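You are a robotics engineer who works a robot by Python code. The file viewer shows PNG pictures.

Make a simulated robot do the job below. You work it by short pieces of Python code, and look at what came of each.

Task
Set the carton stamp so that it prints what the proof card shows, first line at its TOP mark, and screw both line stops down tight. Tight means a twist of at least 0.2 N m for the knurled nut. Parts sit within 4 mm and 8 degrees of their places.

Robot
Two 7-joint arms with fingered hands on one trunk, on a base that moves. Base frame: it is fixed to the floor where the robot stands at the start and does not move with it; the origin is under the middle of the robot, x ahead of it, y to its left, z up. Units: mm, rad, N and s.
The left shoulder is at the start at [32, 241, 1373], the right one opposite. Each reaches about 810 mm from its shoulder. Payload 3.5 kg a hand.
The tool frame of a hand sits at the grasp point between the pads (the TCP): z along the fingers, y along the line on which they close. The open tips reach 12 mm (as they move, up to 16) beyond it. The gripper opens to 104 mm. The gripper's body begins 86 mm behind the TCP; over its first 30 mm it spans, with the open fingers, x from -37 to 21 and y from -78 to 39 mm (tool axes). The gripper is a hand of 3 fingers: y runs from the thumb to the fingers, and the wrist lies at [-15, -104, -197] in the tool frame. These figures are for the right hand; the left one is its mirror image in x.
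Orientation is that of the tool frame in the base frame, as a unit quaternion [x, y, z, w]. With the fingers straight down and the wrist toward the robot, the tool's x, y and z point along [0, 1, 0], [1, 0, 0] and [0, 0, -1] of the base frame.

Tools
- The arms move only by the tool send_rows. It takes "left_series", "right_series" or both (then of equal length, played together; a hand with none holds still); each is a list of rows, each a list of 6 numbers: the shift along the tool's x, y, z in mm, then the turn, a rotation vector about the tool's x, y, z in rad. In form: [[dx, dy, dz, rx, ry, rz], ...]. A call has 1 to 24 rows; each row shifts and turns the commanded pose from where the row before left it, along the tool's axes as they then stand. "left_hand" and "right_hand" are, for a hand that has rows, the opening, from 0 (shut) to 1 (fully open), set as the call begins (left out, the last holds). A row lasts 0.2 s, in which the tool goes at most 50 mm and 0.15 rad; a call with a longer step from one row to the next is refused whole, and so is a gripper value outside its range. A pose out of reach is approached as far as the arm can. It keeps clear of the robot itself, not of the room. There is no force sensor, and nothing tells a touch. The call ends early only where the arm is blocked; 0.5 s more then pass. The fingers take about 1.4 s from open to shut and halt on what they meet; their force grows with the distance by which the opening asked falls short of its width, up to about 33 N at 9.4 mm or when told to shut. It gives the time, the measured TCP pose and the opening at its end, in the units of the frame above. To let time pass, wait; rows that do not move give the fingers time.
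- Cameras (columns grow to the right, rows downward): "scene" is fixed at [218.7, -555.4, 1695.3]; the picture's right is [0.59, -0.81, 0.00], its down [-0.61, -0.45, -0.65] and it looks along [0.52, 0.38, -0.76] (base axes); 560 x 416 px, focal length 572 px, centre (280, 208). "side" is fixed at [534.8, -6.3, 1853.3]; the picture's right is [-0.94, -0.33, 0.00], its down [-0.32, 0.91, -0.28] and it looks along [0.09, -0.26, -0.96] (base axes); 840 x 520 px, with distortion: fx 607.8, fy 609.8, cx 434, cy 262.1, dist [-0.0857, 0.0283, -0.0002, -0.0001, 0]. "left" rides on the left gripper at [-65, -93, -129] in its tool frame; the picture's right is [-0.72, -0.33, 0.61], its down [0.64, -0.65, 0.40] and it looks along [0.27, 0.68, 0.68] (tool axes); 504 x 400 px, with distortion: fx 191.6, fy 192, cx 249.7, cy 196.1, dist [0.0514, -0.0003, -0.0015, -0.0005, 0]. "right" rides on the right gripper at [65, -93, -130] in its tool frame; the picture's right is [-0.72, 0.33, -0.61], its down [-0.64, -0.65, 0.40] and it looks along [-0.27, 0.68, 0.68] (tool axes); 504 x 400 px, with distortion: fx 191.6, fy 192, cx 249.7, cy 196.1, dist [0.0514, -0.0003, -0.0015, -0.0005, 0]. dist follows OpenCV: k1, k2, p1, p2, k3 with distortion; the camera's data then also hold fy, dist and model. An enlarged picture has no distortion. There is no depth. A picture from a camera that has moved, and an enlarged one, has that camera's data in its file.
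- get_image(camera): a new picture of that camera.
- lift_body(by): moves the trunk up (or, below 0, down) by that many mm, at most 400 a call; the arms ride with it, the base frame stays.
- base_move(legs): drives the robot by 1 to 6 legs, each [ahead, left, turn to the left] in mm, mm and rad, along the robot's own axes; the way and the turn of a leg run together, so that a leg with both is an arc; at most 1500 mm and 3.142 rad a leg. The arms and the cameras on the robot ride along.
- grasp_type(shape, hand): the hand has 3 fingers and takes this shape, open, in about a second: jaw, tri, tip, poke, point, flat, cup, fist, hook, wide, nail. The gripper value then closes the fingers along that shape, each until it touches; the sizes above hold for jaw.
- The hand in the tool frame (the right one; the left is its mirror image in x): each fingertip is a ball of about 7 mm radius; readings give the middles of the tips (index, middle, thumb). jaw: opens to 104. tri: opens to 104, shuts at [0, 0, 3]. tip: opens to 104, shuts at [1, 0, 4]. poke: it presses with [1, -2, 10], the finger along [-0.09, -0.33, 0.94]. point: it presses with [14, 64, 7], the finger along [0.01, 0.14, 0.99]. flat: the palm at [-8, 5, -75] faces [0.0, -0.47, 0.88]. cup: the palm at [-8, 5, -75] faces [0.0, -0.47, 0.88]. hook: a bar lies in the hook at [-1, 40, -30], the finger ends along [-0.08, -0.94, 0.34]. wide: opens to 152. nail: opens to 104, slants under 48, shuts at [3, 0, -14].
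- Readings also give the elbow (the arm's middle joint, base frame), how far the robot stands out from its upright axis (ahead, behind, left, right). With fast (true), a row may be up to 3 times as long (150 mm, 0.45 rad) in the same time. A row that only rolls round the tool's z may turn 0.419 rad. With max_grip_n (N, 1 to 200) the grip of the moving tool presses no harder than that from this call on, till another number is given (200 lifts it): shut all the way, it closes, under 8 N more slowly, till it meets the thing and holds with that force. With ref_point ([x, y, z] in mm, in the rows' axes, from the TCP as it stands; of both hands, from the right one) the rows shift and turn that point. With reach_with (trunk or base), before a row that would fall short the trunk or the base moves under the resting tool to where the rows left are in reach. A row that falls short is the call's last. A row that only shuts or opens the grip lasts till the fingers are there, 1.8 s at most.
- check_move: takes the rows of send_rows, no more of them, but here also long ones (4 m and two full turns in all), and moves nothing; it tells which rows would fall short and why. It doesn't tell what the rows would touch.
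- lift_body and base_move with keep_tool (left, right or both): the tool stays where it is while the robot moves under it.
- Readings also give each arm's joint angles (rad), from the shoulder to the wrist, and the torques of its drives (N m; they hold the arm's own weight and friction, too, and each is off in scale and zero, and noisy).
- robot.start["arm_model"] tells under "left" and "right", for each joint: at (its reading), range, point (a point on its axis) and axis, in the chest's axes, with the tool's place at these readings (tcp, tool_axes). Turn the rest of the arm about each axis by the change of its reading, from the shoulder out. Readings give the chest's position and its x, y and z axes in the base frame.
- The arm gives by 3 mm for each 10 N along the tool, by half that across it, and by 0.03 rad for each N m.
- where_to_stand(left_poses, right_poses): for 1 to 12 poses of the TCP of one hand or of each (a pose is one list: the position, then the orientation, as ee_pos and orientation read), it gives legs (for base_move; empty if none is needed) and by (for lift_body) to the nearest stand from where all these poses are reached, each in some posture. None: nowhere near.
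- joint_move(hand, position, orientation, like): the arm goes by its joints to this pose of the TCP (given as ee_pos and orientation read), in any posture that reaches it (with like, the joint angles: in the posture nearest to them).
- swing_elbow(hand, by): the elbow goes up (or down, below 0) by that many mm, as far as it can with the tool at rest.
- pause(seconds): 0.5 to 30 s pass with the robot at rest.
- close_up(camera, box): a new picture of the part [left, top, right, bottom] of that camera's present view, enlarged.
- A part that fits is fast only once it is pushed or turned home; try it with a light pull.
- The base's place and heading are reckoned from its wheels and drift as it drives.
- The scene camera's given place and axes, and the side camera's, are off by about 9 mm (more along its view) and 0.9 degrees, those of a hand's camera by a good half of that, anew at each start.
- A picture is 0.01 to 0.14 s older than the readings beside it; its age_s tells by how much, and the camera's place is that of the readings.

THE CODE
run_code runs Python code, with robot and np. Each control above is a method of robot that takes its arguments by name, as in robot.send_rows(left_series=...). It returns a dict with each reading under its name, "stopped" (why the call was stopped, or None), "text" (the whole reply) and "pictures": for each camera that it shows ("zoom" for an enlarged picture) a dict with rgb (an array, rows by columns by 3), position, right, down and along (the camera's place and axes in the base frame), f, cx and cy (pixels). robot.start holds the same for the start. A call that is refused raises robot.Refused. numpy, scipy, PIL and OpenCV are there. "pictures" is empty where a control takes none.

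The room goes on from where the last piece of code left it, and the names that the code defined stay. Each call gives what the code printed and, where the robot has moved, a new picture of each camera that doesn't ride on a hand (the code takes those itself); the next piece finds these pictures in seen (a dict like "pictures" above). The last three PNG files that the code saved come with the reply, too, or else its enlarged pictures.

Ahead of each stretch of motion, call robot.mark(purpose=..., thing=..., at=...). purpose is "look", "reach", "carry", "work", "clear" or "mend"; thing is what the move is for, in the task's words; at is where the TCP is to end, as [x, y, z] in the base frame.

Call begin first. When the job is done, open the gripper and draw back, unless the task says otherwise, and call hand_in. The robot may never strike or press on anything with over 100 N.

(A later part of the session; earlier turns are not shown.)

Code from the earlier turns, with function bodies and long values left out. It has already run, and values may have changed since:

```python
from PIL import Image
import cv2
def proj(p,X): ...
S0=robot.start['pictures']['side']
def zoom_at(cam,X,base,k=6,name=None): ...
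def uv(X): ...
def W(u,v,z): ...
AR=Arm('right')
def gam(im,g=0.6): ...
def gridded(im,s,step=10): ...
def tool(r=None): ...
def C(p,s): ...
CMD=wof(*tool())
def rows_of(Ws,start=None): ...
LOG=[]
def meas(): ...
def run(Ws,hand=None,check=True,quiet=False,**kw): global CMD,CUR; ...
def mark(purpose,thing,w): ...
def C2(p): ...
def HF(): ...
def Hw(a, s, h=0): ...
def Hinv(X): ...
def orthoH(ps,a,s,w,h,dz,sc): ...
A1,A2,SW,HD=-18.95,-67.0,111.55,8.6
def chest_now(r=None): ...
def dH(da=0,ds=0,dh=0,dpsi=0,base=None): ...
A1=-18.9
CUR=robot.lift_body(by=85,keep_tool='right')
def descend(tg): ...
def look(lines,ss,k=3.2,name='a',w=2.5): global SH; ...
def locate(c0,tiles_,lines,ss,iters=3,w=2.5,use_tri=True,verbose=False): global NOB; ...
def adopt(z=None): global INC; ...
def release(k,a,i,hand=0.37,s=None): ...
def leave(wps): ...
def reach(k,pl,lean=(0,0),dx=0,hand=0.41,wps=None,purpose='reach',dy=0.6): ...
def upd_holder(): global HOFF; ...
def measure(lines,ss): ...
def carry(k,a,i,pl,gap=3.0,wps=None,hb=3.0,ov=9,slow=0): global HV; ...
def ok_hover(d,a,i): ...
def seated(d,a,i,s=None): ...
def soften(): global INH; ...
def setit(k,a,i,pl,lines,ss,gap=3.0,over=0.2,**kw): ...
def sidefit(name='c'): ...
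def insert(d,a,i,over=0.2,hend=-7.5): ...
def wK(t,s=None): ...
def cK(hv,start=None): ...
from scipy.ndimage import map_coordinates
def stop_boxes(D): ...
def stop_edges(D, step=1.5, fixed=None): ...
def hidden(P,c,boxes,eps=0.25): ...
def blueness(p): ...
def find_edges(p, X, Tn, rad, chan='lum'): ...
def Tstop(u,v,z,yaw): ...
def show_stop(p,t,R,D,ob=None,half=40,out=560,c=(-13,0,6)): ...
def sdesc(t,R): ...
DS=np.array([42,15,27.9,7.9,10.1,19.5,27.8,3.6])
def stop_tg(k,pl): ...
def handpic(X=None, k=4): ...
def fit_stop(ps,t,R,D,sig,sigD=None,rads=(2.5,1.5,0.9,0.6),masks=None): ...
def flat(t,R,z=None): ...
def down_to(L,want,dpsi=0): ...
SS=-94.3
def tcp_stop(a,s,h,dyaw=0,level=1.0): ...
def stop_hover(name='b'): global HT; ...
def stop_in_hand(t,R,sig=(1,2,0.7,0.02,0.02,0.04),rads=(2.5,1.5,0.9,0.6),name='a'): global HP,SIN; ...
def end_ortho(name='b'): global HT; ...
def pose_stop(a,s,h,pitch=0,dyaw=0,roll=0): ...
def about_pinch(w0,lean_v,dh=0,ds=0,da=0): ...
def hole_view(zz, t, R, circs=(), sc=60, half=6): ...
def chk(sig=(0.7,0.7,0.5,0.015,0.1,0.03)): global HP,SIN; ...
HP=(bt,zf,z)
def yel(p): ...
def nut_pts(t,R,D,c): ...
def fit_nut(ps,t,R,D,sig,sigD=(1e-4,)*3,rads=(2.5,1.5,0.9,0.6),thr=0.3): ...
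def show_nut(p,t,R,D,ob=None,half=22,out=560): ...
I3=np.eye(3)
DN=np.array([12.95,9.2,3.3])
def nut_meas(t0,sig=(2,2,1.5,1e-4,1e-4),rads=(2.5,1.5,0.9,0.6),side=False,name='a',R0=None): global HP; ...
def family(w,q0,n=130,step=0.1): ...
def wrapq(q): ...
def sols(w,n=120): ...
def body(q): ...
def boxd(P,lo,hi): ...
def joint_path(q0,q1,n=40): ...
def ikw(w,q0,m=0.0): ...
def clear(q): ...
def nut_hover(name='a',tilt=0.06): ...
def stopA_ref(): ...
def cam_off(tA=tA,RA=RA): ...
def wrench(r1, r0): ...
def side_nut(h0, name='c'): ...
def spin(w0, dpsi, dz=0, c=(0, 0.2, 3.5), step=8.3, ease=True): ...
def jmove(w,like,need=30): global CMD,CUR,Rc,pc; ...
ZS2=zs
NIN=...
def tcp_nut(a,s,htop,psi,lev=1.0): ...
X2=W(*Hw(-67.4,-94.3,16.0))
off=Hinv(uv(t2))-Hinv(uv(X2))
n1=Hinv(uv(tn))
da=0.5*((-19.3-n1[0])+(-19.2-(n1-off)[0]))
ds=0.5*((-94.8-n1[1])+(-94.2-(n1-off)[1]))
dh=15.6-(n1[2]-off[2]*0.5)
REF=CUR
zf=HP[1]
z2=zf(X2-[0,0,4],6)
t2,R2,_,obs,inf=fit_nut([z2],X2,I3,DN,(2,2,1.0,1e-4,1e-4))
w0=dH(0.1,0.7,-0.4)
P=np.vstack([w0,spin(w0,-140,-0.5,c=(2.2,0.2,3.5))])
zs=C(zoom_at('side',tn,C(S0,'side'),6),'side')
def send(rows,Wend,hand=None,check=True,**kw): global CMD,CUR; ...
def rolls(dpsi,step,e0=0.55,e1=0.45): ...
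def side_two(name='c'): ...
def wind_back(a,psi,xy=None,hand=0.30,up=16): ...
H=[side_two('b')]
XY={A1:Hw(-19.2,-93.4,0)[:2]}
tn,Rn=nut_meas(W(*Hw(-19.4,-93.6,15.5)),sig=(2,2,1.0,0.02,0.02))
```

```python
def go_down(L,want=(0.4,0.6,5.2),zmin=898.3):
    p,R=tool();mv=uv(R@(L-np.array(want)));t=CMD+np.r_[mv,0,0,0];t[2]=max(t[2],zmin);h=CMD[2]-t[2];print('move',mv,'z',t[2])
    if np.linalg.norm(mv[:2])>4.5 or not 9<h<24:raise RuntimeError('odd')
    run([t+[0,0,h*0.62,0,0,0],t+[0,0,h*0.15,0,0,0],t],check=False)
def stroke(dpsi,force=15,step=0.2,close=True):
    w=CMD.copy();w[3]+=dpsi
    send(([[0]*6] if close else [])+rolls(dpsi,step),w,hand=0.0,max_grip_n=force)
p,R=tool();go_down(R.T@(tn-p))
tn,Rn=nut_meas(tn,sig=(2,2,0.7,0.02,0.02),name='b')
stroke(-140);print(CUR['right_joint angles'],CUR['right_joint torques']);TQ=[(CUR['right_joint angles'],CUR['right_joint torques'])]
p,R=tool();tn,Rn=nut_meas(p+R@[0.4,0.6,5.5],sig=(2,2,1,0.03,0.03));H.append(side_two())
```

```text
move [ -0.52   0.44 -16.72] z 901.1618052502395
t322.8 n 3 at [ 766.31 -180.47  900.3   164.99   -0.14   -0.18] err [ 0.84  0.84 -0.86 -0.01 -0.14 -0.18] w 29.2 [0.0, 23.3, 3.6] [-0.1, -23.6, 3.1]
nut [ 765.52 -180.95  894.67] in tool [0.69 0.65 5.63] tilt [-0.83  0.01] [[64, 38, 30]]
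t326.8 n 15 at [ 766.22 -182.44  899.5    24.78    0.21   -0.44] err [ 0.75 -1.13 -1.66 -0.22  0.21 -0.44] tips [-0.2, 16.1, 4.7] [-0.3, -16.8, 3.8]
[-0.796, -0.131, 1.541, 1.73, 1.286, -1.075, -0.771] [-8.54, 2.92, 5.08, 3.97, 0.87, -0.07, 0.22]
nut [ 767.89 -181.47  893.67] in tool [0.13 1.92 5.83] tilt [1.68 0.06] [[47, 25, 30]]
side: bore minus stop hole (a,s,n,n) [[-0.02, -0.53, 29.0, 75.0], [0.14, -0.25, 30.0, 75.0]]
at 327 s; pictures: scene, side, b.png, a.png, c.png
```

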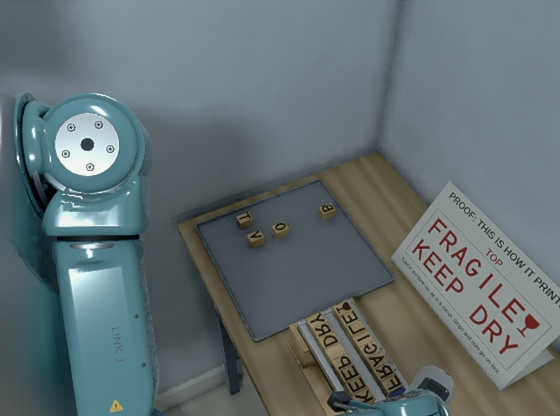

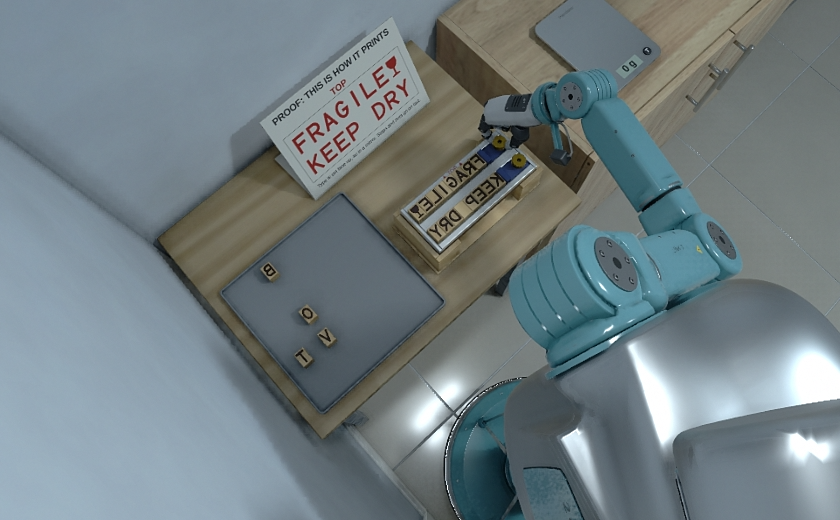

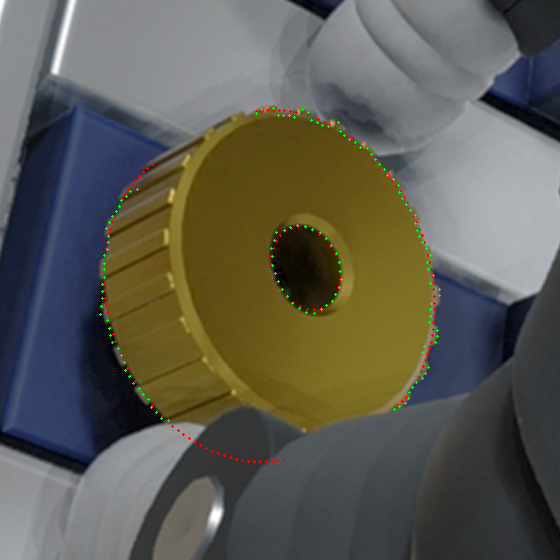

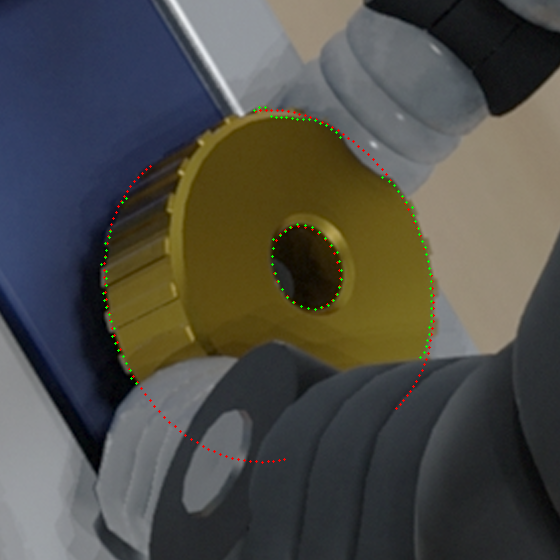

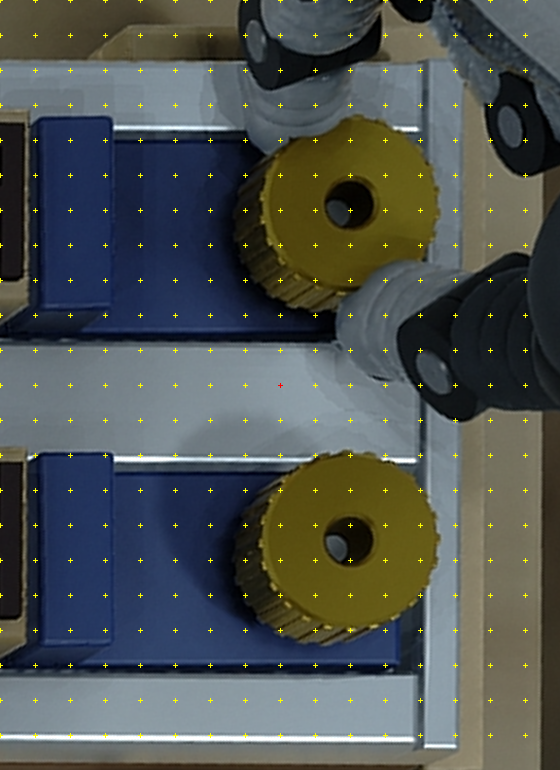

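```python
def bore_depth(lines=(A1,A2),name='c',n=3,zs_list=None):
    Zs=zs_list or [C(zoom_at('side',W(*Hw(-43,-94,10)),C(S0,'side'),6),'side') for _ in range(n)];ims=[];out=[]
    for a in lines:
        t_,R_,_,obs,inf=fit_nut([Zs[0]],W(*Hw(a-0.4,SS,14)),I3,DN+[0.2,-1,0],(2,2,0.001,1e-4,1e-4))
        d=t_-Zs[0]['position'];tanv=np.linalg.norm(d[:2])/abs(d[2]);e=np.r_[d[:2],0]/np.linalg.norm(d[:2]);f=np.cross([0,0,1.],e)
        g=(np.mgrid[:400,:400]-200)/40.;X=t_+g[1][...,None]*e-g[0][...,None]*f
        im=np.mean([cv2.remap(np.ascontiguousarray(z_['rgb']).astype(np.float32),*[proj(z_,X).astype(np.float32)[...,k] for k in (0,1)],cv2.INTER_CUBIC) for z_ in Zs],0)
        pr=im[170:230].mean(0);x=(np.arange(400)-200)/40.;B=pr[:,2];Y=pr[:,:2].mean(1)-pr[:,2]
        i0=np.argmax(B[60:220])+60;lo=B[240:300].mean();hf=(B[i0]+lo)/2;i1=i0+np.argmax(B[i0:]<hf);e_stud=x[i1-1]+(B[i1-1]-hf)/(B[i1-1]-B[i1])/40
        gy=np.gradient(cv2.GaussianBlur(Y[:,None],(0,0),3)[:,0]);near=x[30+np.argmin(gy[30:120])];far=x[290+np.argmax(gy[290:390])]
        out.append((e_stud-(near+far)/2)/tanv);print('line',a,'stud edge %.2f rims %.2f %.2f  -> height index %.2f'%(e_stud,near,far,out[-1]),inf)
        ims.append(gridded(gam(np.clip(im,0,255).astype(np.uint8),0.6),40,1))
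    if name:Image.fromarray(np.concatenate(ims,1)).save(name+'.png')
    return np.array(out)
bore_depth(lines=(A2,),zs_list=[ZS2],name=None)
BD=[bore_depth()]
```

```text
line -67.0 stud edge -0.56 rims -3.33 3.52  -> height index -1.26 [[62, 0, 30]]
line -18.9 stud edge -0.31 rims -3.27 3.58  -> height index -0.83 [[50, 15, 29]]
line -67.0 stud edge -0.42 rims -3.23 3.55  -> height index -1.11 [[55, 0, 30]]
at 327 s; pictures: c.png
```

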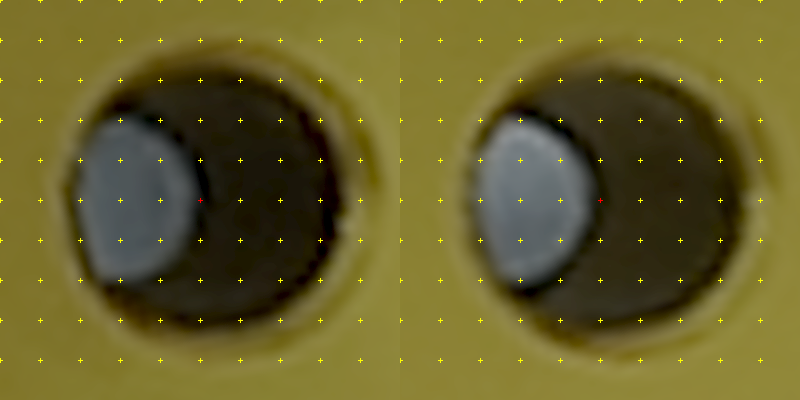

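```python
TOP={A1:15.1,A2:15.4};TURN={A1:280,A2:74}
def cycle(a,hi=165,lo=25,force=15,step=0.2,want=(0.3,0.9,5.2),quiet=True):
    global tn
    wind_back(a,hi,CMD[:2] if a in XY and np.linalg.norm(CMD[:2]-XY[a])<4 else XY[a])
    tn,Rn=nut_meas(W(*Hw(a-1,-93.3,TOP[a])),sig=(2,2,1.0,0.02,0.02),name='b');p,R=tool();go_down(R.T@(tn-p),want)
    stroke(lo-hi,force,step);TURN[a]+=hi-lo;TQ.append((CUR['right_joint angles'],CUR['right_joint torques']));print(*TQ[-1])
    p,R=tool();tn,Rn=nut_meas(p+R@[0.3,1.2,5.7],sig=(2,2,1,0.03,0.03));BD.append(bore_depth());print('turned',TURN)
cycle(A1);cycle(A1)
```

```text
t330.1 n 10 at [ 765.48 -181.24  916.4   165.24    0.     -0.  ] err [ 0.01  0.07 -0.76  0.24  0.   -0.  ] tips [0.0, 23.1, 3.6] [-0.1, -23.9, 3.4]
nut [ 764.74 -180.54  894.02] in tool [-0.49  0.9  22.38] tilt [-1.9  -0.26] [[59, 40, 30]]
move [  0.21   0.76 -17.18] z 899.9838042623069
t331.0 n 3 at [ 766.72 -180.82  898.9   164.99   -0.07   -0.09] err [ 1.04 -0.27 -1.08 -0.01 -0.07 -0.09] w 30.7 [0.0, 23.1, 3.6] [-0.1, -23.9, 3.4]
t335.0 n 15 at [ 766.67 -182.43  899.8    25.11   -0.07    0.15] err [ 0.99 -1.88 -0.18  0.11 -0.07  0.15] tips [0.1, 16.2, 3.7] [-1.0, -17.0, 2.8]
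[-0.819, -0.127, 1.515, 1.73, 1.292, -1.049, -0.766] [-7.76, 0.64, 3.79, 3.96, 1.01, -0.89, 0.24]
nut [ 767.53 -180.54  894.01] in tool [1.36 1.58 5.79] tilt [1.2  0.71] [[54, 28, 30]]
line -18.9 stud edge -0.13 rims -3.30 3.55  -> height index -0.46 [[46, 16, 30]]
line -67.0 stud edge -0.46 rims -3.30 3.52  -> height index -1.09 [[57, 1, 30]]
turned {-18.9: 420, -67.0: 74}
t338.2 n 10 at [ 765.74 -180.88  914.6   164.99   -0.16   -0.02] err [ 0.06 -0.33 -1.38 -0.01 -0.16 -0.02] tips [-0.3, 23.5, 4.6] [-1.5, -24.1, 3.2]
nut [ 765.05 -181.19  893.45] in tool [ 0.5   0.65 21.15] tilt [-2.06 -0.06] [[61, 41, 30]]
move [  0.24  -0.25 -15.95] z 900.0374724023094
t339.0 n 3 at [ 765.49 -181.69  898.4   164.99   -0.07   -0.09] err [-0.43 -0.89 -1.64 -0.01 -0.07 -0.09] w 31.1 [-0.3, 23.5, 4.6] [-1.5, -24.1, 3.2]
t342.8 n 15 at [ 765.79 -181.19  898.8    24.95   -0.18   -0.18] err [-0.13 -0.39 -1.24 -0.05 -0.18 -0.18] tips [-0.3, 15.2, 4.8] [-2.7, -17.5, 2.0]
[-0.817, -0.133, 1.513, 1.731, 1.297, -1.045, -0.77] [-8.29, 1.43, 4.97, 4.07, 0.66, -0.05, 0.17]
nut [ 767.03 -181.53  892.99] in tool [-0.83  0.96  5.81] tilt [ 1.45 -0.37] [[39, 24, 30]]
line -18.9 stud edge 0.06 rims -3.38 3.58  -> height index -0.07 [[50, 13, 29]]
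line -67.0 stud edge -0.49 rims -3.33 3.50  -> height index -1.11 [[54, 0, 30]]
turned {-18.9: 560, -67.0: 74}
at 343 s; pictures: scene, side, b.png, a.png, c.png
```

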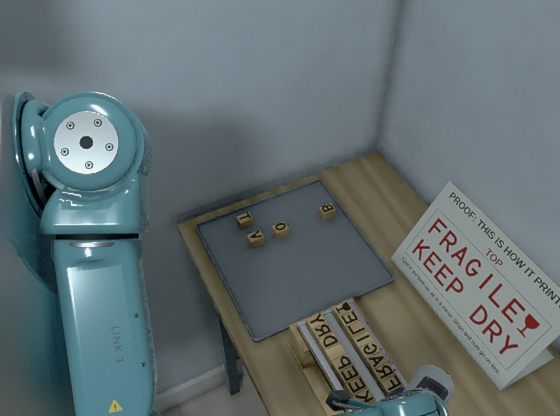

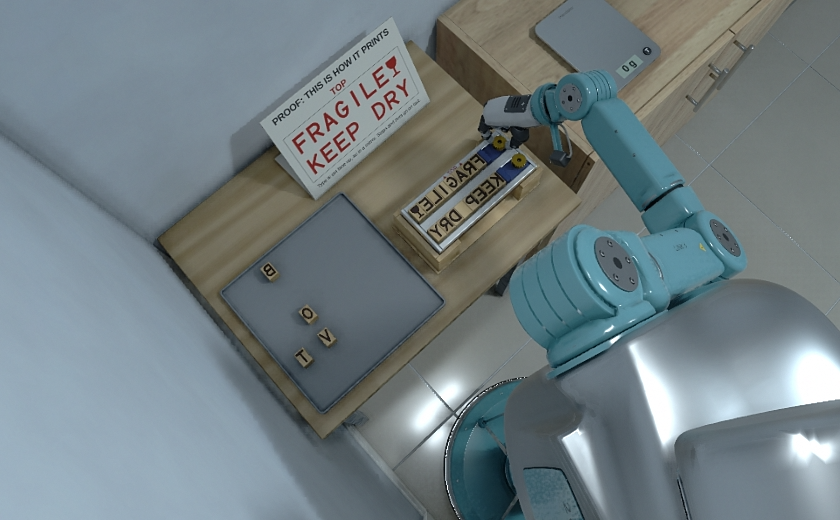

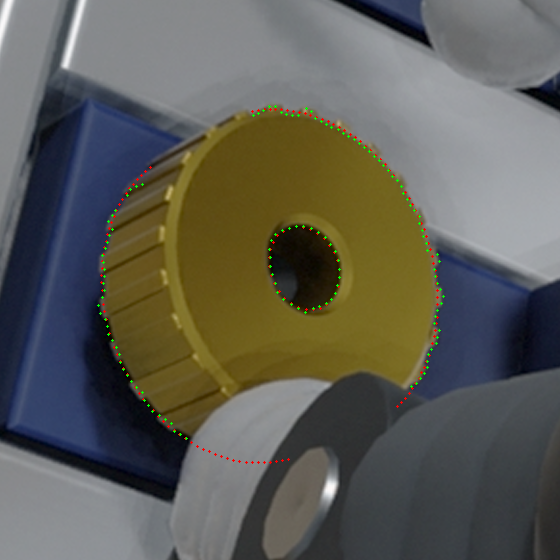

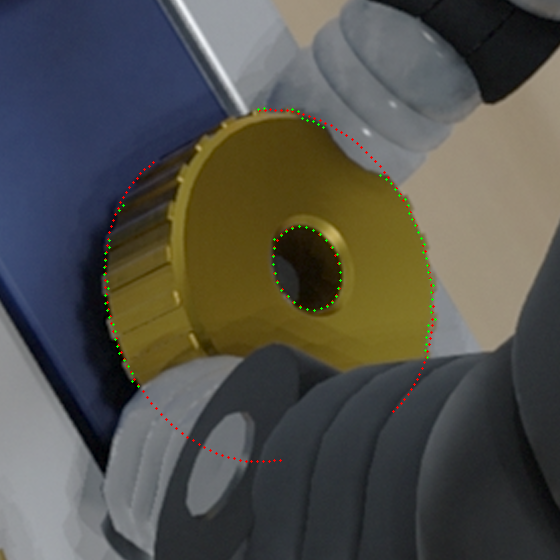

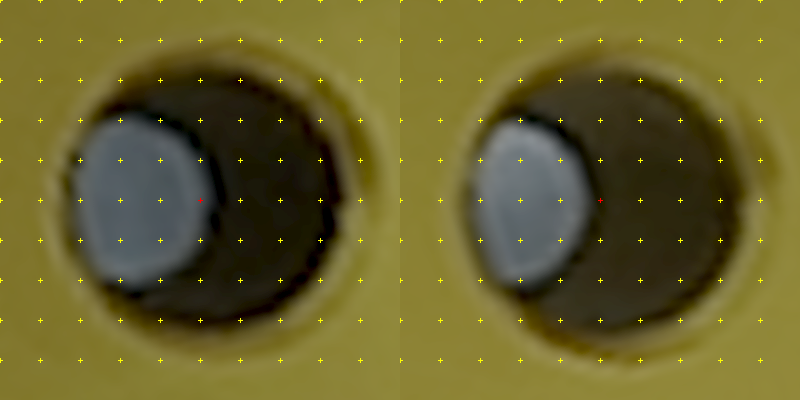

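```python
def torq(n=6):
    T=[]
    for _ in range(n):
        r=robot.get_image(camera='side')
        if 'right_joint torques' not in r:return np.array(CUR['right_joint torques']),0
        T.append(r['right_joint torques'])
    T=np.array(T);return T.mean(0),T.std(0)
TR=torq();print(TR)
TOP[A1]=14.3
for i in range(4):
    cycle(A1,hi=167);T_=torq();print('torque',T_[0]-TR[0]);inc=BD[-1][0]-BD[-2][0];TOP[A1]-=inc;print('sank %.2f top %.1f'%(inc,TOP[A1]))
    if inc<0.25 or abs(T_[0][6]-TR[0][6])>0.12:break
```

```text
(array([-8.29,  1.43,  4.97,  4.07,  0.66, -0.05,  0.17]), 0)
t346.1 n 10 at [ 766.13 -182.26  914.9   167.24    0.     -0.  ] err [ 0.21 -1.46 -1.14  0.24  0.   -0.  ] tips [-0.1, 22.8, 4.1] [0.4, -24.4, 3.3]
nut [ 764.75 -181.95  892.91] in tool [ 0.    1.41 21.99] tilt [-1.76 -0.1 ] [[59, 40, 30]]
move [ -0.44   0.4  -16.79] z 899.2426347788521
t347.0 n 3 at [ 765.99 -182.44  898.4   166.88   -0.23   -0.11] err [ 0.51 -2.04 -0.84 -0.12 -0.23 -0.11] w 31.0 [-0.1, 22.8, 4.1] [0.4, -24.4, 3.3]
t351.0 n 15 at [ 765.7  -181.24  898.1    24.95   -0.04   -0.11] err [ 0.22 -0.84 -1.14 -0.05 -0.04 -0.11] tips [0.2, 14.7, 4.9] [-0.7, -17.8, 2.4]
[-0.831, -0.129, 1.494, 1.73, 1.306, -1.026, -0.763] [-8.36, 1.53, 5.23, 3.85, 0.59, -0.03, 0.17]
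nut [ 766.62 -181.83  892.31] in tool [-0.93  0.58  5.79] tilt [1.11 0.13] [[45, 23, 30]]
line -18.9 stud edge 0.24 rims -3.33 3.50  -> height index 0.28 [[54, 15, 30]]
line -67.0 stud edge -0.55 rims -3.38 3.45  -> height index -1.13 [[54, 2, 30]]
turned {-18.9: 702, -67.0: 74}
torque [-0.07  0.1   0.26 -0.22 -0.07  0.02  0.  ]
sank 0.36 top 13.9
t354.2 n 10 at [ 765.8  -181.64  914.3   167.24    0.3     0.2 ] err [ 0.32 -1.24 -0.94  0.24  0.3   0.2 ] tips [0.3, 22.9, 3.5] [-0.1, -24.1, 2.8]
nut [ 764.74 -181.49  893.21] in tool [-0.01  0.97 21.1 ] tilt [-1.51  0.  ] [[60, 37, 30]]
move [ -0.09   0.26 -15.9 ] z 899.344117079824
t355.1 n 3 at [ 765.58 -179.5   897.5   166.99    0.3     0.2 ] err [ 0.18  0.64 -1.84 -0.01  0.3   0.2 ] w 32.2 [0.3, 22.9, 3.5] [-0.1, -24.1, 2.8]
t359.3 n 15 at [ 766.29 -181.72  898.2    24.95    0.     -0.  ] err [ 0.9  -1.59 -1.14 -0.05  0.   -0.  ] tips [-0.3, 15.8, 4.3] [-0.9, -17.0, 2.6]
[-0.841, -0.131, 1.484, 1.731, 1.307, -1.016, -0.757] [-7.8, 1.05, 4.29, 3.84, 0.87, -0.39, 0.22]
nut [ 767.71 -181.56  892.2 ] in tool [-0.45  1.35  6.  ] tilt [ 1.26 -0.02] [[44, 22, 30]]
line -18.9 stud edge 0.45 rims -3.35 3.45  -> height index 0.73 [[50, 13, 30]]
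line -67.0 stud edge -0.53 rims -3.35 3.48  -> height index -1.13 [[53, 1, 30]]
turned {-18.9: 844, -67.0: 74}
torque [ 0.49 -0.38 -0.68 -0.23  0.21 -0.34  0.05]
sank 0.45 top 13.5
t362.6 n 10 at [ 765.2  -180.71  914.2   167.24   -0.07   -0.09] err [-0.19 -0.58 -1.14  0.24 -0.07 -0.09] tips [-0.4, 22.7, 4.1] [-0.2, -23.4, 2.7]
nut [ 764.93 -181.32  892.34] in tool [ 0.69  0.15 21.86] tilt [-1.64 -0.22] [[57, 40, 30]]
move [  0.66  -0.52 -16.66] z 898.6817537838868
t363.6 n 3 at [ 766.5  -180.82  896.6   166.99   -0.16   -0.02] err [ 0.44 -0.17 -2.08 -0.01 -0.16 -0.02] w 30.7 [-0.4, 22.7, 4.1] [-0.2, -23.4, 2.7]
t367.6 n 15 at [ 765.83 -181.06  898.4    24.95    0.04    0.11] err [-0.23 -0.4  -0.28 -0.05  0.04  0.11] tips [0.6, 16.2, 4.3] [-1.2, -18.7, 3.1]
[-0.822, -0.131, 1.503, 1.731, 1.295, -1.035, -0.766] [-8.82, 2.24, 5.85, 4.26, 0.73, 0.27, 0.15]
nut [ 767.16 -181.25  892.54] in tool [-0.73  1.13  5.86] tilt [1.19 0.21] [[45, 22, 30]]
line -18.9 stud edge 0.64 rims -3.38 3.40  -> height index 1.15 [[46, 12, 30]]
line -67.0 stud edge -0.53 rims -3.38 3.45  -> height index -1.08 [[53, 1, 30]]
turned {-18.9: 986, -67.0: 74}
torque [-0.53  0.81  0.88  0.19  0.07  0.32 -0.02]
sank 0.42 top 13.1
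t371.1 n 10 at [ 764.37 -181.49  913.7   167.24   -0.09    0.07] err [-1.69 -0.83 -0.98  0.24 -0.09  0.07] tips [0.4, 23.3, 5.3] [-0.3, -24.3, 3.2]
nut [ 763.93 -181.43  891.72] in tool [ 0.01  0.47 21.98] tilt [-1.81 -0.27] [[58, 38, 30]]
move [  0.5    0.16 -16.78] z 898.3
t372.2 n 3 at [ 766.67 -180.28  898.2   167.24   -0.09    0.07] err [ 0.1   0.21 -0.1   0.24 -0.09  0.07] w 29.6 [0.4, 23.3, 5.3] [-0.3, -24.3, 3.2]
t376.3 n 15 at [ 767.6  -182.05  897.8    24.78   -0.11   -0.33] err [ 1.03 -1.56 -0.5  -0.22 -0.11 -0.33] tips [-0.2, 15.4, 5.5] [0.3, -16.7, 2.7]
[-0.866, -0.122, 1.457, 1.724, 1.33, -0.991, -0.749] [-7.88, 2.43, 4.69, 4.22, 1.08, 0.23, 0.18]
nut [ 768.17 -181.95  891.51] in tool [-0.17  0.53  6.29] tilt [ 0.61 -0.13] [[48, 22, 30]]
line -18.9 stud edge 0.83 rims -3.48 3.40  -> height index 1.58 [[49, 11, 30]]
line -67.0 stud edge -0.42 rims -3.23 3.55  -> height index -1.11 [[53, 0, 30]]
turned {-18.9: 1128, -67.0: 74}
torque [ 0.41  1.   -0.28  0.15  0.42  0.28  0.01]
sank 0.43 top 12.6
at 376 s; pictures: scene, side, b.png, a.png, c.png
```

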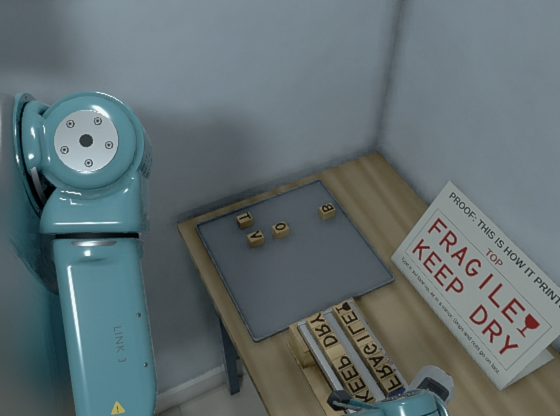

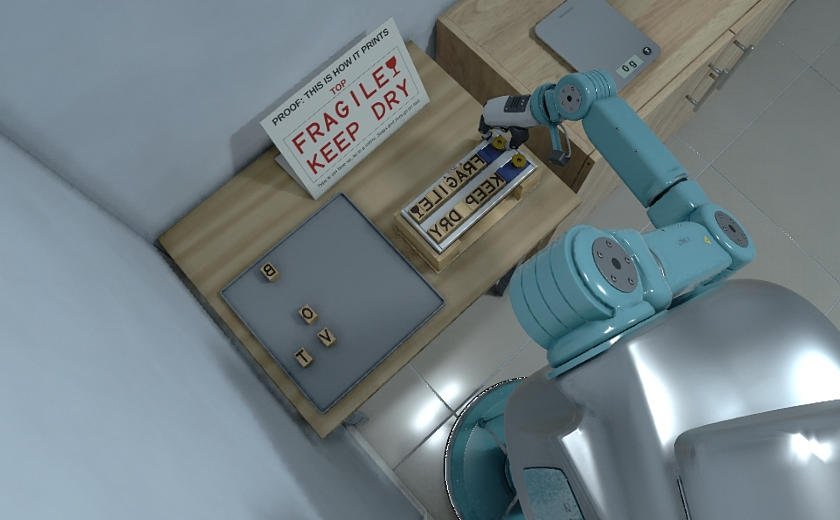

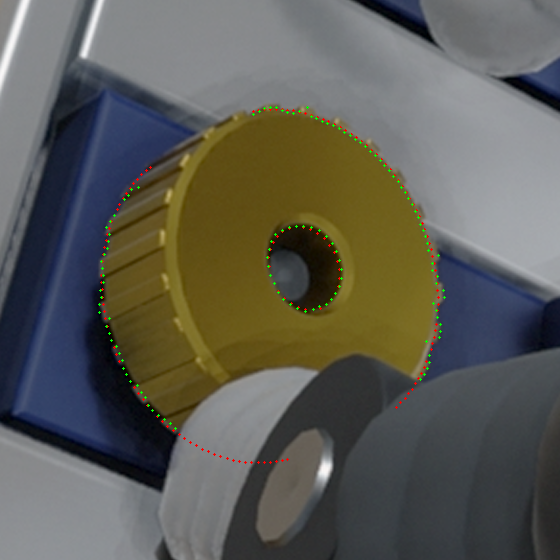

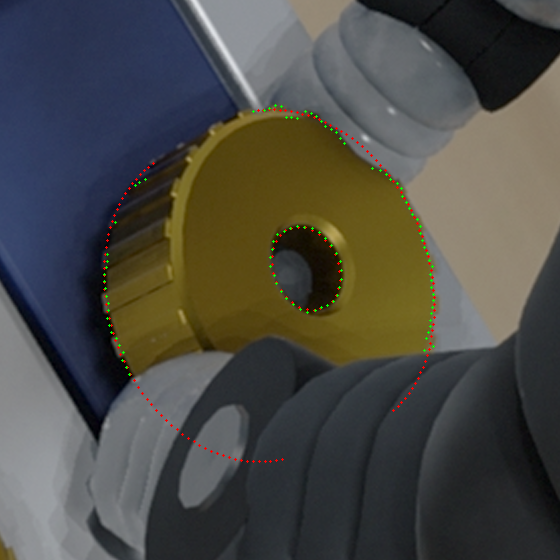

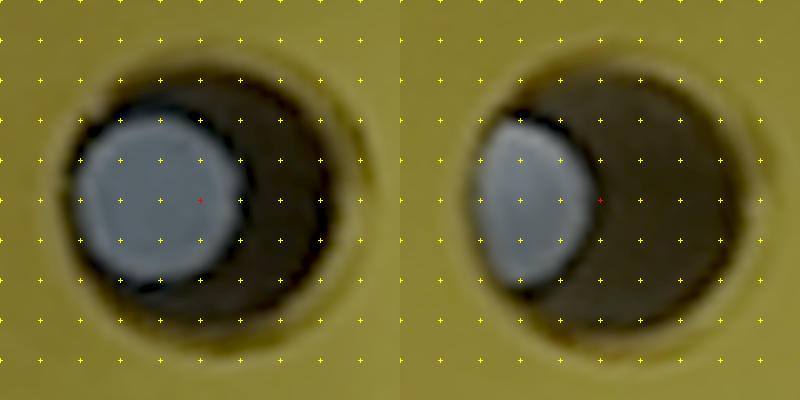

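```python
T0=np.mean([t[1] for t in TQ],0);print('free torques',T0,np.std([t[1] for t in TQ],0))
for i in range(3):
    cycle(A1,hi=167,force=18);dT=np.array(CUR['right_joint torques'])-T0;print('torque',dT);inc=BD[-1][0]-BD[-2][0];TOP[A1]-=inc;print('sank %.2f top %.1f'%(inc,TOP[A1]))
    if inc<0.27 or abs(dT[6])>0.1:break
```

```text
free torques [-8.21  1.75  4.84  4.02  0.83 -0.13  0.19] [0.38 0.75 0.62 0.15 0.17 0.37 0.03]
t379.6 n 10 at [ 766.11 -181.59  913.2   167.24    0.11   -0.23] err [-0.45 -1.1  -1.1   0.24  0.11 -0.23] tips [0.2, 22.5, 4.6] [-0.6, -23.3, 1.9]
nut [ 764.69 -181.2   891.23] in tool [ 0.01  1.41 21.98] tilt [-1.63 -0.22] [[59, 36, 30]]
move [ -0.47   0.46 -16.77] z 898.3
t380.4 n 3 at [ 766.34 -179.66  897.8   166.99    0.2    -0.3 ] err [ 0.25  0.37 -0.5  -0.01  0.2  -0.3 ] w 32.0 [0.2, 22.5, 4.6] [-0.6, -23.3, 1.9]
t384.7 n 15 at [ 767.81 -183.52  898.     25.11    0.18    0.18] err [ 1.71 -3.49 -0.3   0.11  0.18  0.18] tips [0.5, 15.9, 4.0] [0.0, -17.1, 2.2]
[-0.805, -0.126, 1.524, 1.721, 1.283, -1.059, -0.777] [-7.04, 2.55, 3.78, 4.74, 1.16, -0.03, 0.26]
nut [ 768.48 -180.89  891.84] in tool [2.11 1.75 6.15] tilt [ 1.16 -0.2 ] [[43, 25, 30]]
line -18.9 stud edge 0.97 rims -3.38 3.40  -> height index 1.76 [[44, 8, 30]]
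line -67.0 stud edge -0.43 rims -3.20 3.60  -> height index -1.20 [[59, 0, 30]]
turned {-18.9: 1270, -67.0: 74}
torque [ 1.17  0.8  -1.06  0.72  0.33  0.1   0.07]
sank 0.18 top 12.5
at 385 s; pictures: scene, side, b.png, a.png, c.png
```

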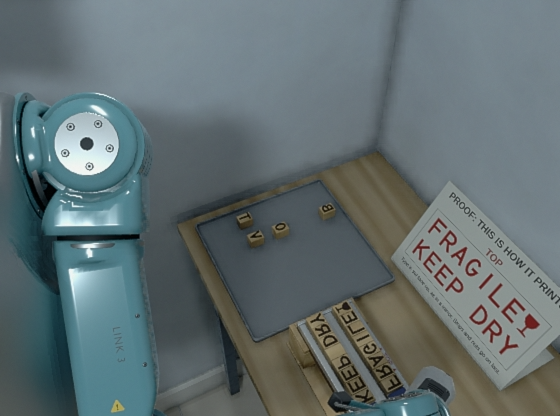

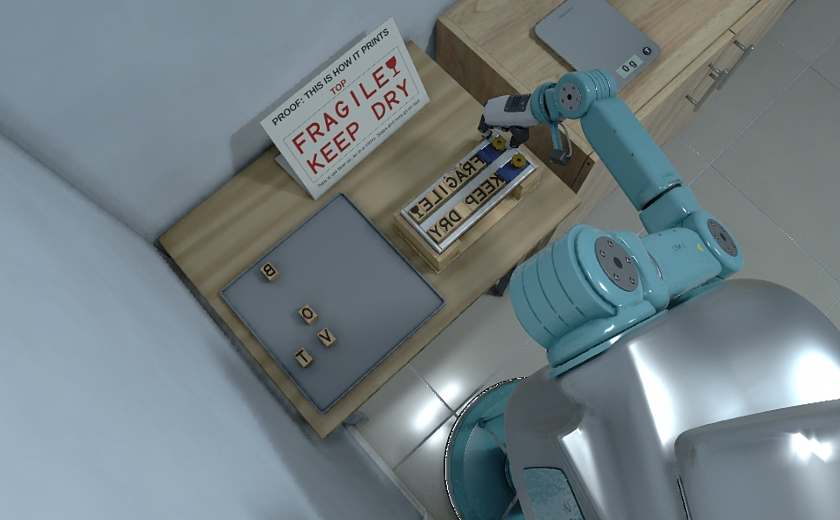

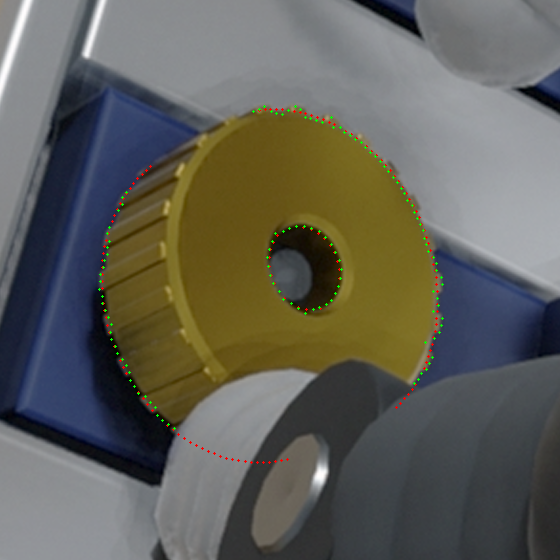

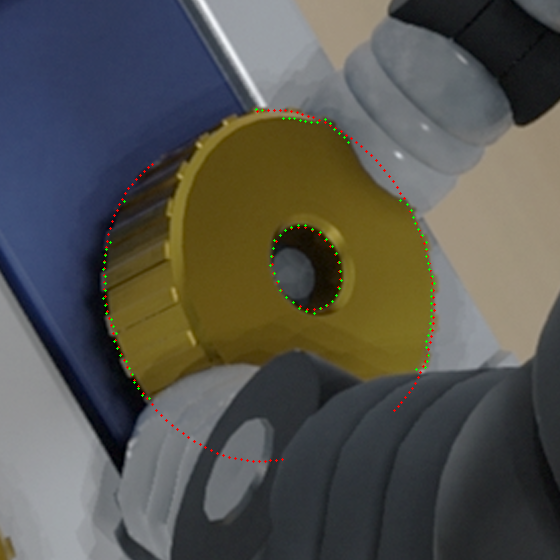

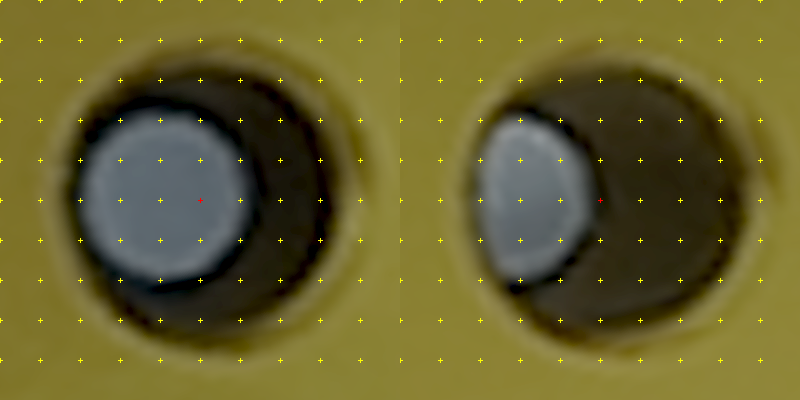

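```python
SIG=np.array([0.4,0.7,0.6,0.16,0.17,0.35,0.03])
def twist(r=None,T0_=None):
    r=r or CUR;pc_,Rc_=chest_now(r);p_,R_,ps,ax=AR.fk(np.array(r['right_joint angles']));p_=p_+R_@[0,0,3.5];J=np.r_[np.cross(ax,(p_-ps)/1000).T,ax.T]
    A=J.T@np.kron(np.eye(2),R_)/SIG[:,None];pri=np.diag(1/np.array([20,20,10,0.05,0.05,1.0]));M=np.r_[A,pri];dt=(np.array(r['right_joint torques'])-(T0 if T0_ is None else T0_))/SIG
    f=np.linalg.lstsq(M,np.r_[dt,np.zeros(6)],rcond=None)[0];sd=np.sqrt(np.diag(np.linalg.inv(M.T@M)));return f,sd
print(twist())
for q_,t_ in TQ[:-1]:
    r_=dict(CUR);r_['right_joint angles']=q_;r_['right_joint torques']=t_;print(twist(r_)[0])
r=robot.check_move(right_series=[[0,0,0,0,0,0.1]]);print(list(r.keys()))
def rib_phase(zn,t):
    a=np.radians(np.arange(0,360,0.5));p,R=tool();out=[]
    X=t+np.stack([12.75*np.cos(a),12.75*np.sin(a),0*a],1)@R.T*1+np.array([0,0,-0.6]);q=proj(zn,X)
    L=map_coordinates(zn['rgb'].astype(float).mean(2),[q[:,1],q[:,0]],order=1);m=(np.degrees(a)>275)|(np.degrees(a)<10)
    from scipy.ndimage import gaussian_filter1d as g1
    L=(L-g1(L,15,mode='wrap'));c=(L[m]*np.exp(-24j*a[m])).sum();return np.degrees(-np.angle(c))/24,abs(c)/m.sum()
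print(rib_phase(HP[2],tn))
```

```text
(array([ 1.45,  2.33,  0.61,  0.  , -0.01, -0.01]), array([0.88, 1.11, 0.98, 0.05, 0.05, 0.06]))
[-0.87  0.59 -0.18  0.    0.01  0.06]
[ 2.81 -1.88  0.27  0.   -0.   -0.04]
[-0.31 -0.12 -0.23  0.   -0.01 -0.01]
[-0.9  -0.02  0.21  0.   -0.    0.02]
[ 1.05 -0.51  0.99 -0.   -0.    0.01]
[-1.52  0.35 -1.59  0.   -0.   -0.01]
[-0.25  1.57  0.56 -0.    0.01 -0.02]
['stopped', 'text', 'every row is in reach', 'right fingertips at the last pose, as now bent (base frame)', 'pictures']
(np.float64(-1.9471647682449318), np.float64(10.86523956313367))
at 385 s; pictures: scene, side
```

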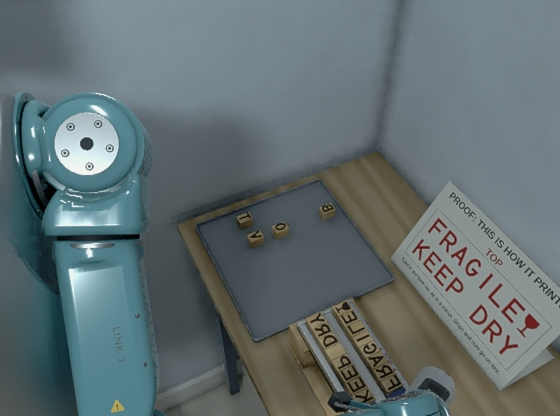

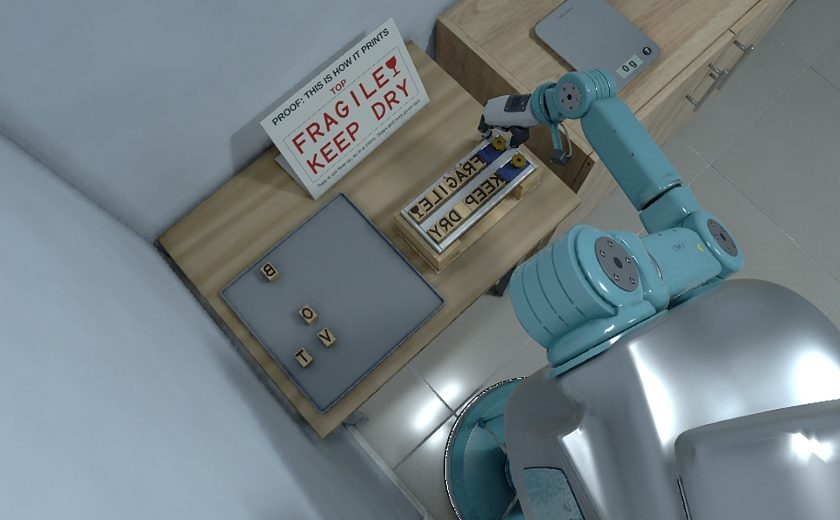

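```python
import inspect
print(CMD, meas())
print(TURN, TOP, XY)
print(BD)
```

```text
[ 766.09 -180.03  898.3    25.      0.      0.  ] [ 767.81 -183.52  898.     25.11    0.18    0.18]
{-18.9: 1270, -67.0: 74} {-18.9: np.float64(12.466746829610557), -67.0: 15.4} {-18.9: array([ 765.99, -181.75])}
[array([-0.83, -1.11]), array([-0.46, -1.09]), array([-0.07, -1.11]), array([ 0.28, -1.13]), array([ 0.73, -1.13]), array([ 1.15, -1.08]), array([ 1.58, -1.11]), array([ 1.76, -1.2 ])]
at 385 s; pictures: none, as the robot has not moved
```

```python
for q,t in TQ: print(np.round(q,2),np.round(t,2))
print(CUR['text'])
print(twist())
tn,Rn=nut_hover()
print(NIN, SIG)
```

```text
[-0.8  -0.13  1.54  1.73  1.29 -1.08 -0.77] [-8.54  2.92  5.08  3.97  0.87 -0.07  0.22]
[-0.82 -0.13  1.52  1.73  1.29 -1.05 -0.77] [-7.76  0.64  3.79  3.96  1.01 -0.89  0.24]
[-0.82 -0.13  1.51  1.73  1.3  -1.04 -0.77] [-8.29  1.43  4.97  4.07  0.66 -0.05  0.17]
[-0.83 -0.13  1.49  1.73  1.31 -1.03 -0.76] [-8.36  1.53  5.23  3.85  0.59 -0.03  0.17]
[-0.84 -0.13  1.48  1.73  1.31 -1.02 -0.76] [-7.8   1.05  4.29  3.84  0.87 -0.39  0.22]
[-0.82 -0.13  1.5   1.73  1.3  -1.03 -0.77] [-8.82  2.24  5.85  4.26  0.73  0.27  0.15]
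[-0.87 -0.12  1.46  1.72  1.33 -0.99 -0.75] [-7.88  2.43  4.69  4.22  1.08  0.23  0.18]
[-0.8  -0.13  1.52  1.72  1.28 -1.06 -0.78] [-7.04  2.55  3.78  4.74  1.16 -0.03  0.26]
clock: 384.7
left_ee_pos: [-4.0, 97.3, 541.2]
left_orientation: [0.194, 0.865, -0.406, -0.221]
left_grip_width: 103.8
left_shape: jaw
left_fingertips: [[-5.8, 57.8, 3.0], [11.0, 59.2, 3.4], [0.0, -58.9, 2.2]]
left_joint angles: [-0.161, 0.077, -0.143, 0.405, -0.117, -0.541, 0.489]
left_joint torques: [-1.09, 0.81, 0.19, 0.56, 0.02, -0.3, 0.03]
left_elbow: [62.7, 140.9, 1019.2]
right_ee_pos: [594.5, -519.4, 898.0]
right_orientation: [0.723, 0.691, -0.002, -0.001]
right_grip_width: 20.3
right_shape: tip
right_fingertips: [[0.5, 15.9, 4.0], [-8.0, -1.7, -59.2], [0.0, -17.1, 2.2]]
right_joint angles: [-0.805, -0.126, 1.524, 1.721, 1.283, -1.059, -0.777]
right_joint torques: [-7.04, 2.55, 3.78, 4.74, 1.16, -0.03, 0.26]
right_elbow: [291.5, -330.6, 1120.3]
right joints allow a turn about the tool's z of: [0.175, -2.793]
trunk travel left (down, up): [-413.0, 341.0]
robot x, y, heading: [252.7, -39.3, 0.819]
stands out: [240.0, 267.0, 321.0, 626.0]
chest position: [264.9, -22.8, 1318.9]
chest axes: [[0.6816, 0.7296, -0.0546], [-0.7307, 0.6827, 0.0003], [0.0375, 0.0397, 0.9985]]
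(array([ 1.45,  2.33,  0.61,  0.  , -0.01, -0.01]), array([0.88, 1.11, 0.98, 0.05, 0.05, 0.06]))
nut [ 768.2  -180.84  892.16] in tool [2.27 1.52 5.83] tilt [ 1.34 -0.63] [[45, 25, 30]]
a,s,h [-16.98 -92.52  12.43]
(array([2.  , 0.43, 5.78]), array([[-0.08,  1.  ,  0.  ],
       [ 0.99,  0.08,  0.07],
       [ 0.07,  0.01, -1.  ]])) [0.4  0.7  0.6  0.16 0.17 0.35 0.03]
at 385 s; pictures: a.png
```

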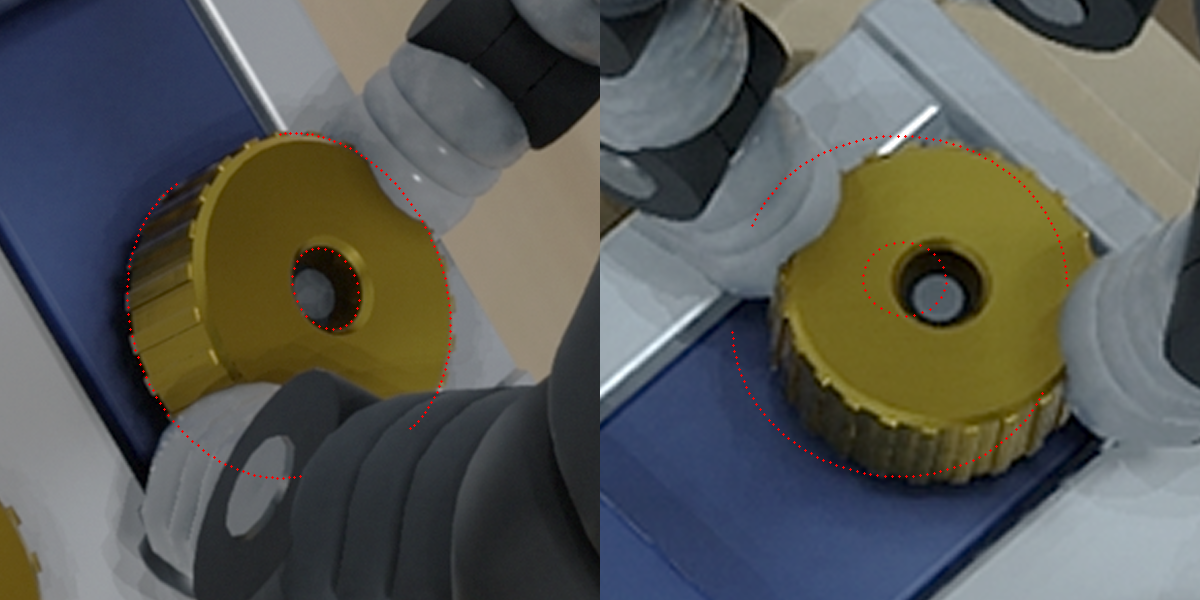

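```python
for c,m,q in LOG[-9:]: print(c,m-c)
zn=HP[2];print(rib_phase(zn,tn))
def unroll(zn,t,name=None,r=12.9,hs=(0.5,-7.5)):
    p,R=tool();a=np.radians(np.arange(230,400,0.15));h=np.linspace(hs[0],hs[1],110)
    X=t+np.stack([r*np.cos(a),r*np.sin(a),0*a],1)@R.T
    X=X[None]+h[:,None,None]*np.array([0,0,1.]);q=proj(zn,X).astype(np.float32)
    return cv2.remap(np.ascontiguousarray(zn['rgb']),q[...,0],q[...,1],cv2.INTER_CUBIC)
U0=unroll(zn,tn);Image.fromarray(gam(U0,0.6)).save('a.png')
Image.fromarray(gam(zn['rgb'],0.7)).save('b.png')
for d in (-6,-9,-12,-20):
    print(d,robot.check_move(right_series=[[0,0,0,0,0,float(-np.radians(d))]])['text'][:200])
```

```text
[ 766.47 -183.48  901.88   25.     -3.28   -1.6 ] [-0.25 -1.33 -0.48 -0.14 -0.24  0.13]
[ 765.47 -181.31  901.16  165.      0.      0.  ] [ 0.84  0.84 -0.86 -0.01 -0.14 -0.18]
[ 765.68 -180.55  899.98  165.      0.      0.  ] [ 1.04 -0.27 -1.08 -0.01 -0.07 -0.09]
[ 765.92 -180.8   900.04  165.      0.      0.  ] [-0.43 -0.89 -1.64 -0.01 -0.07 -0.09]
[ 765.48 -180.4   899.24  167.      0.      0.  ] [ 0.51 -2.04 -0.84 -0.12 -0.23 -0.11]
[ 765.39 -180.14  899.34  167.      0.      0.  ] [ 0.18  0.64 -1.84 -0.01  0.3   0.2 ]
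[ 766.06 -180.66  898.68  167.      0.      0.  ] [ 0.44 -0.17 -2.08 -0.01 -0.16 -0.02]
[ 766.56 -180.49  898.3   167.      0.      0.  ] [ 0.1   0.21 -0.1   0.24 -0.09  0.07]
[ 766.09 -180.03  898.3   167.      0.      0.  ] [ 0.25  0.37 -0.5  -0.01  0.2  -0.3 ]
(np.float64(-1.896598306898535), np.float64(10.612530198164851))
-6 every row is in reach
right fingertips at the last pose, as now bent (base frame): [[610.0, -518.0, 894.0], [591.0, -523.0, 957.0], [578.0, -513.0, 896.0]]
-9 every row is in reach
right fingertips at the last pose, as now bent (base frame): [[610.0, -519.0, 894.0], [591.0, -523.0, 957.0], [578.0, -512.0, 896.0]]
-12 every row is in reach
right fingertips at the last pose, as now bent (base frame): [[610.0, -520.0, 894.0], [591.0, -523.0, 957.0], [578.0, -511.0, 896.0]]
-20 every row is in reach
right fingertips at the last pose, as now bent (base frame): [[609.0, -522.0, 894.0], [590.0, -522.0, 957.0], [579.0, -509.0, 896.0]]
at 385 s; pictures: scene, side, a.png, b.png
```

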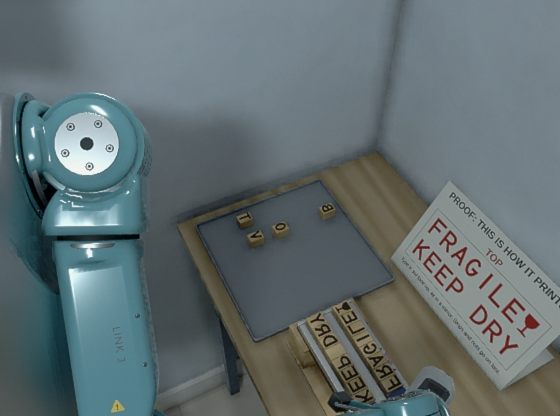

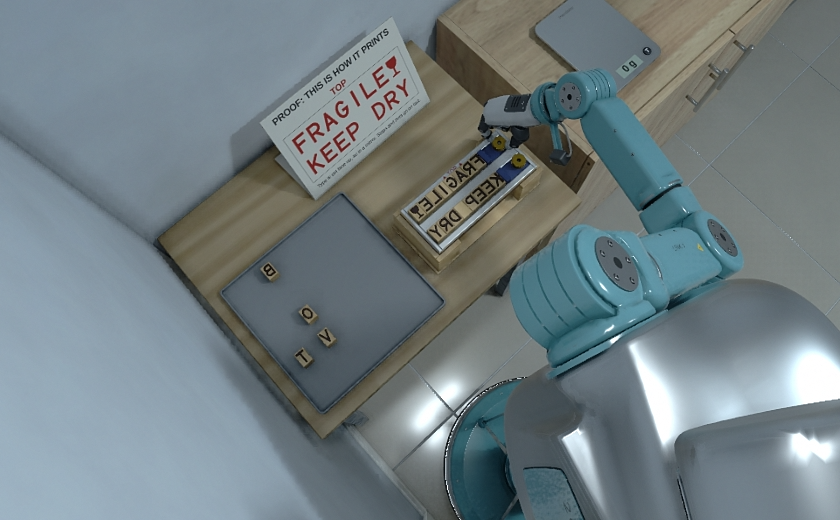

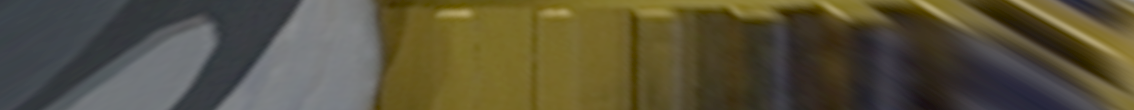

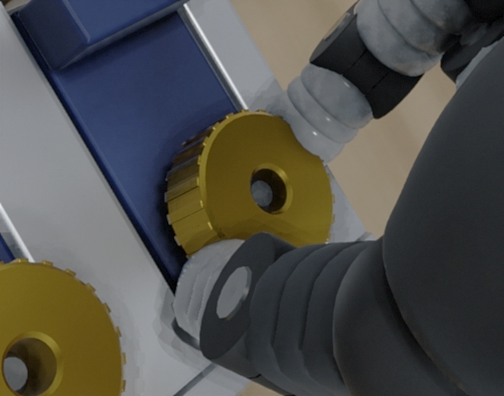

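```python
w=CMD.copy();w[3]-=10
mark('work','knurled nut of line 1',w)
send([[0]*6]+rolls(-10,0.10),w,hand=0.0,max_grip_n=200)
print(CUR['right_joint angles'],CUR['right_joint torques']);print(twist());TURN[A1]+=10
p,R=tool();tn,Rn=nut_meas(p+R@[2.2,1.4,5.8],sig=(2,2,1,0.03,0.03),name=None);zn=HP[2]
print(rib_phase(zn,tn));U1=unroll(zn,tn)
Image.fromarray(gam(np.concatenate([U0,U1]),0.6)).save('a.png');Image.fromarray(gam(zn['rgb'],0.7)).save('b.png')
BD.append(bore_depth())
```

```text
t386.1 n 4 at [ 766.36 -182.93  896.3    14.95   -0.06    0.15] err [ 0.27 -2.9  -2.   -0.05 -0.06  0.15] tips [-0.1, 16.0, 3.5] [0.2, -15.5, 1.9]
[-0.77, -0.173, 1.532, 1.796, 1.136, -1.009, -0.555] [-6.26, 1.84, 3.5, 4.95, 1.11, -0.01, 0.27]
(array([ 2.52,  2.52,  1.13,  0.  , -0.02, -0.04]), array([0.77, 1.25, 0.99, 0.05, 0.05, 0.05]))
nut [ 767.69 -179.88  889.91] in tool [2.62 2.07 6.39] tilt [1.34 0.21] [[41, 27, 30]]
(np.float64(-2.5803470740502017), np.float64(10.486446301947163))
line -18.9 stud edge 0.89 rims -3.48 3.30  -> height index 1.79 [[37, 10, 30]]
line -67.0 stud edge -0.47 rims -3.23 3.58  -> height index -1.24 [[57, 0, 30]]
at 386 s; pictures: scene, side, a.png, b.png, c.png
```

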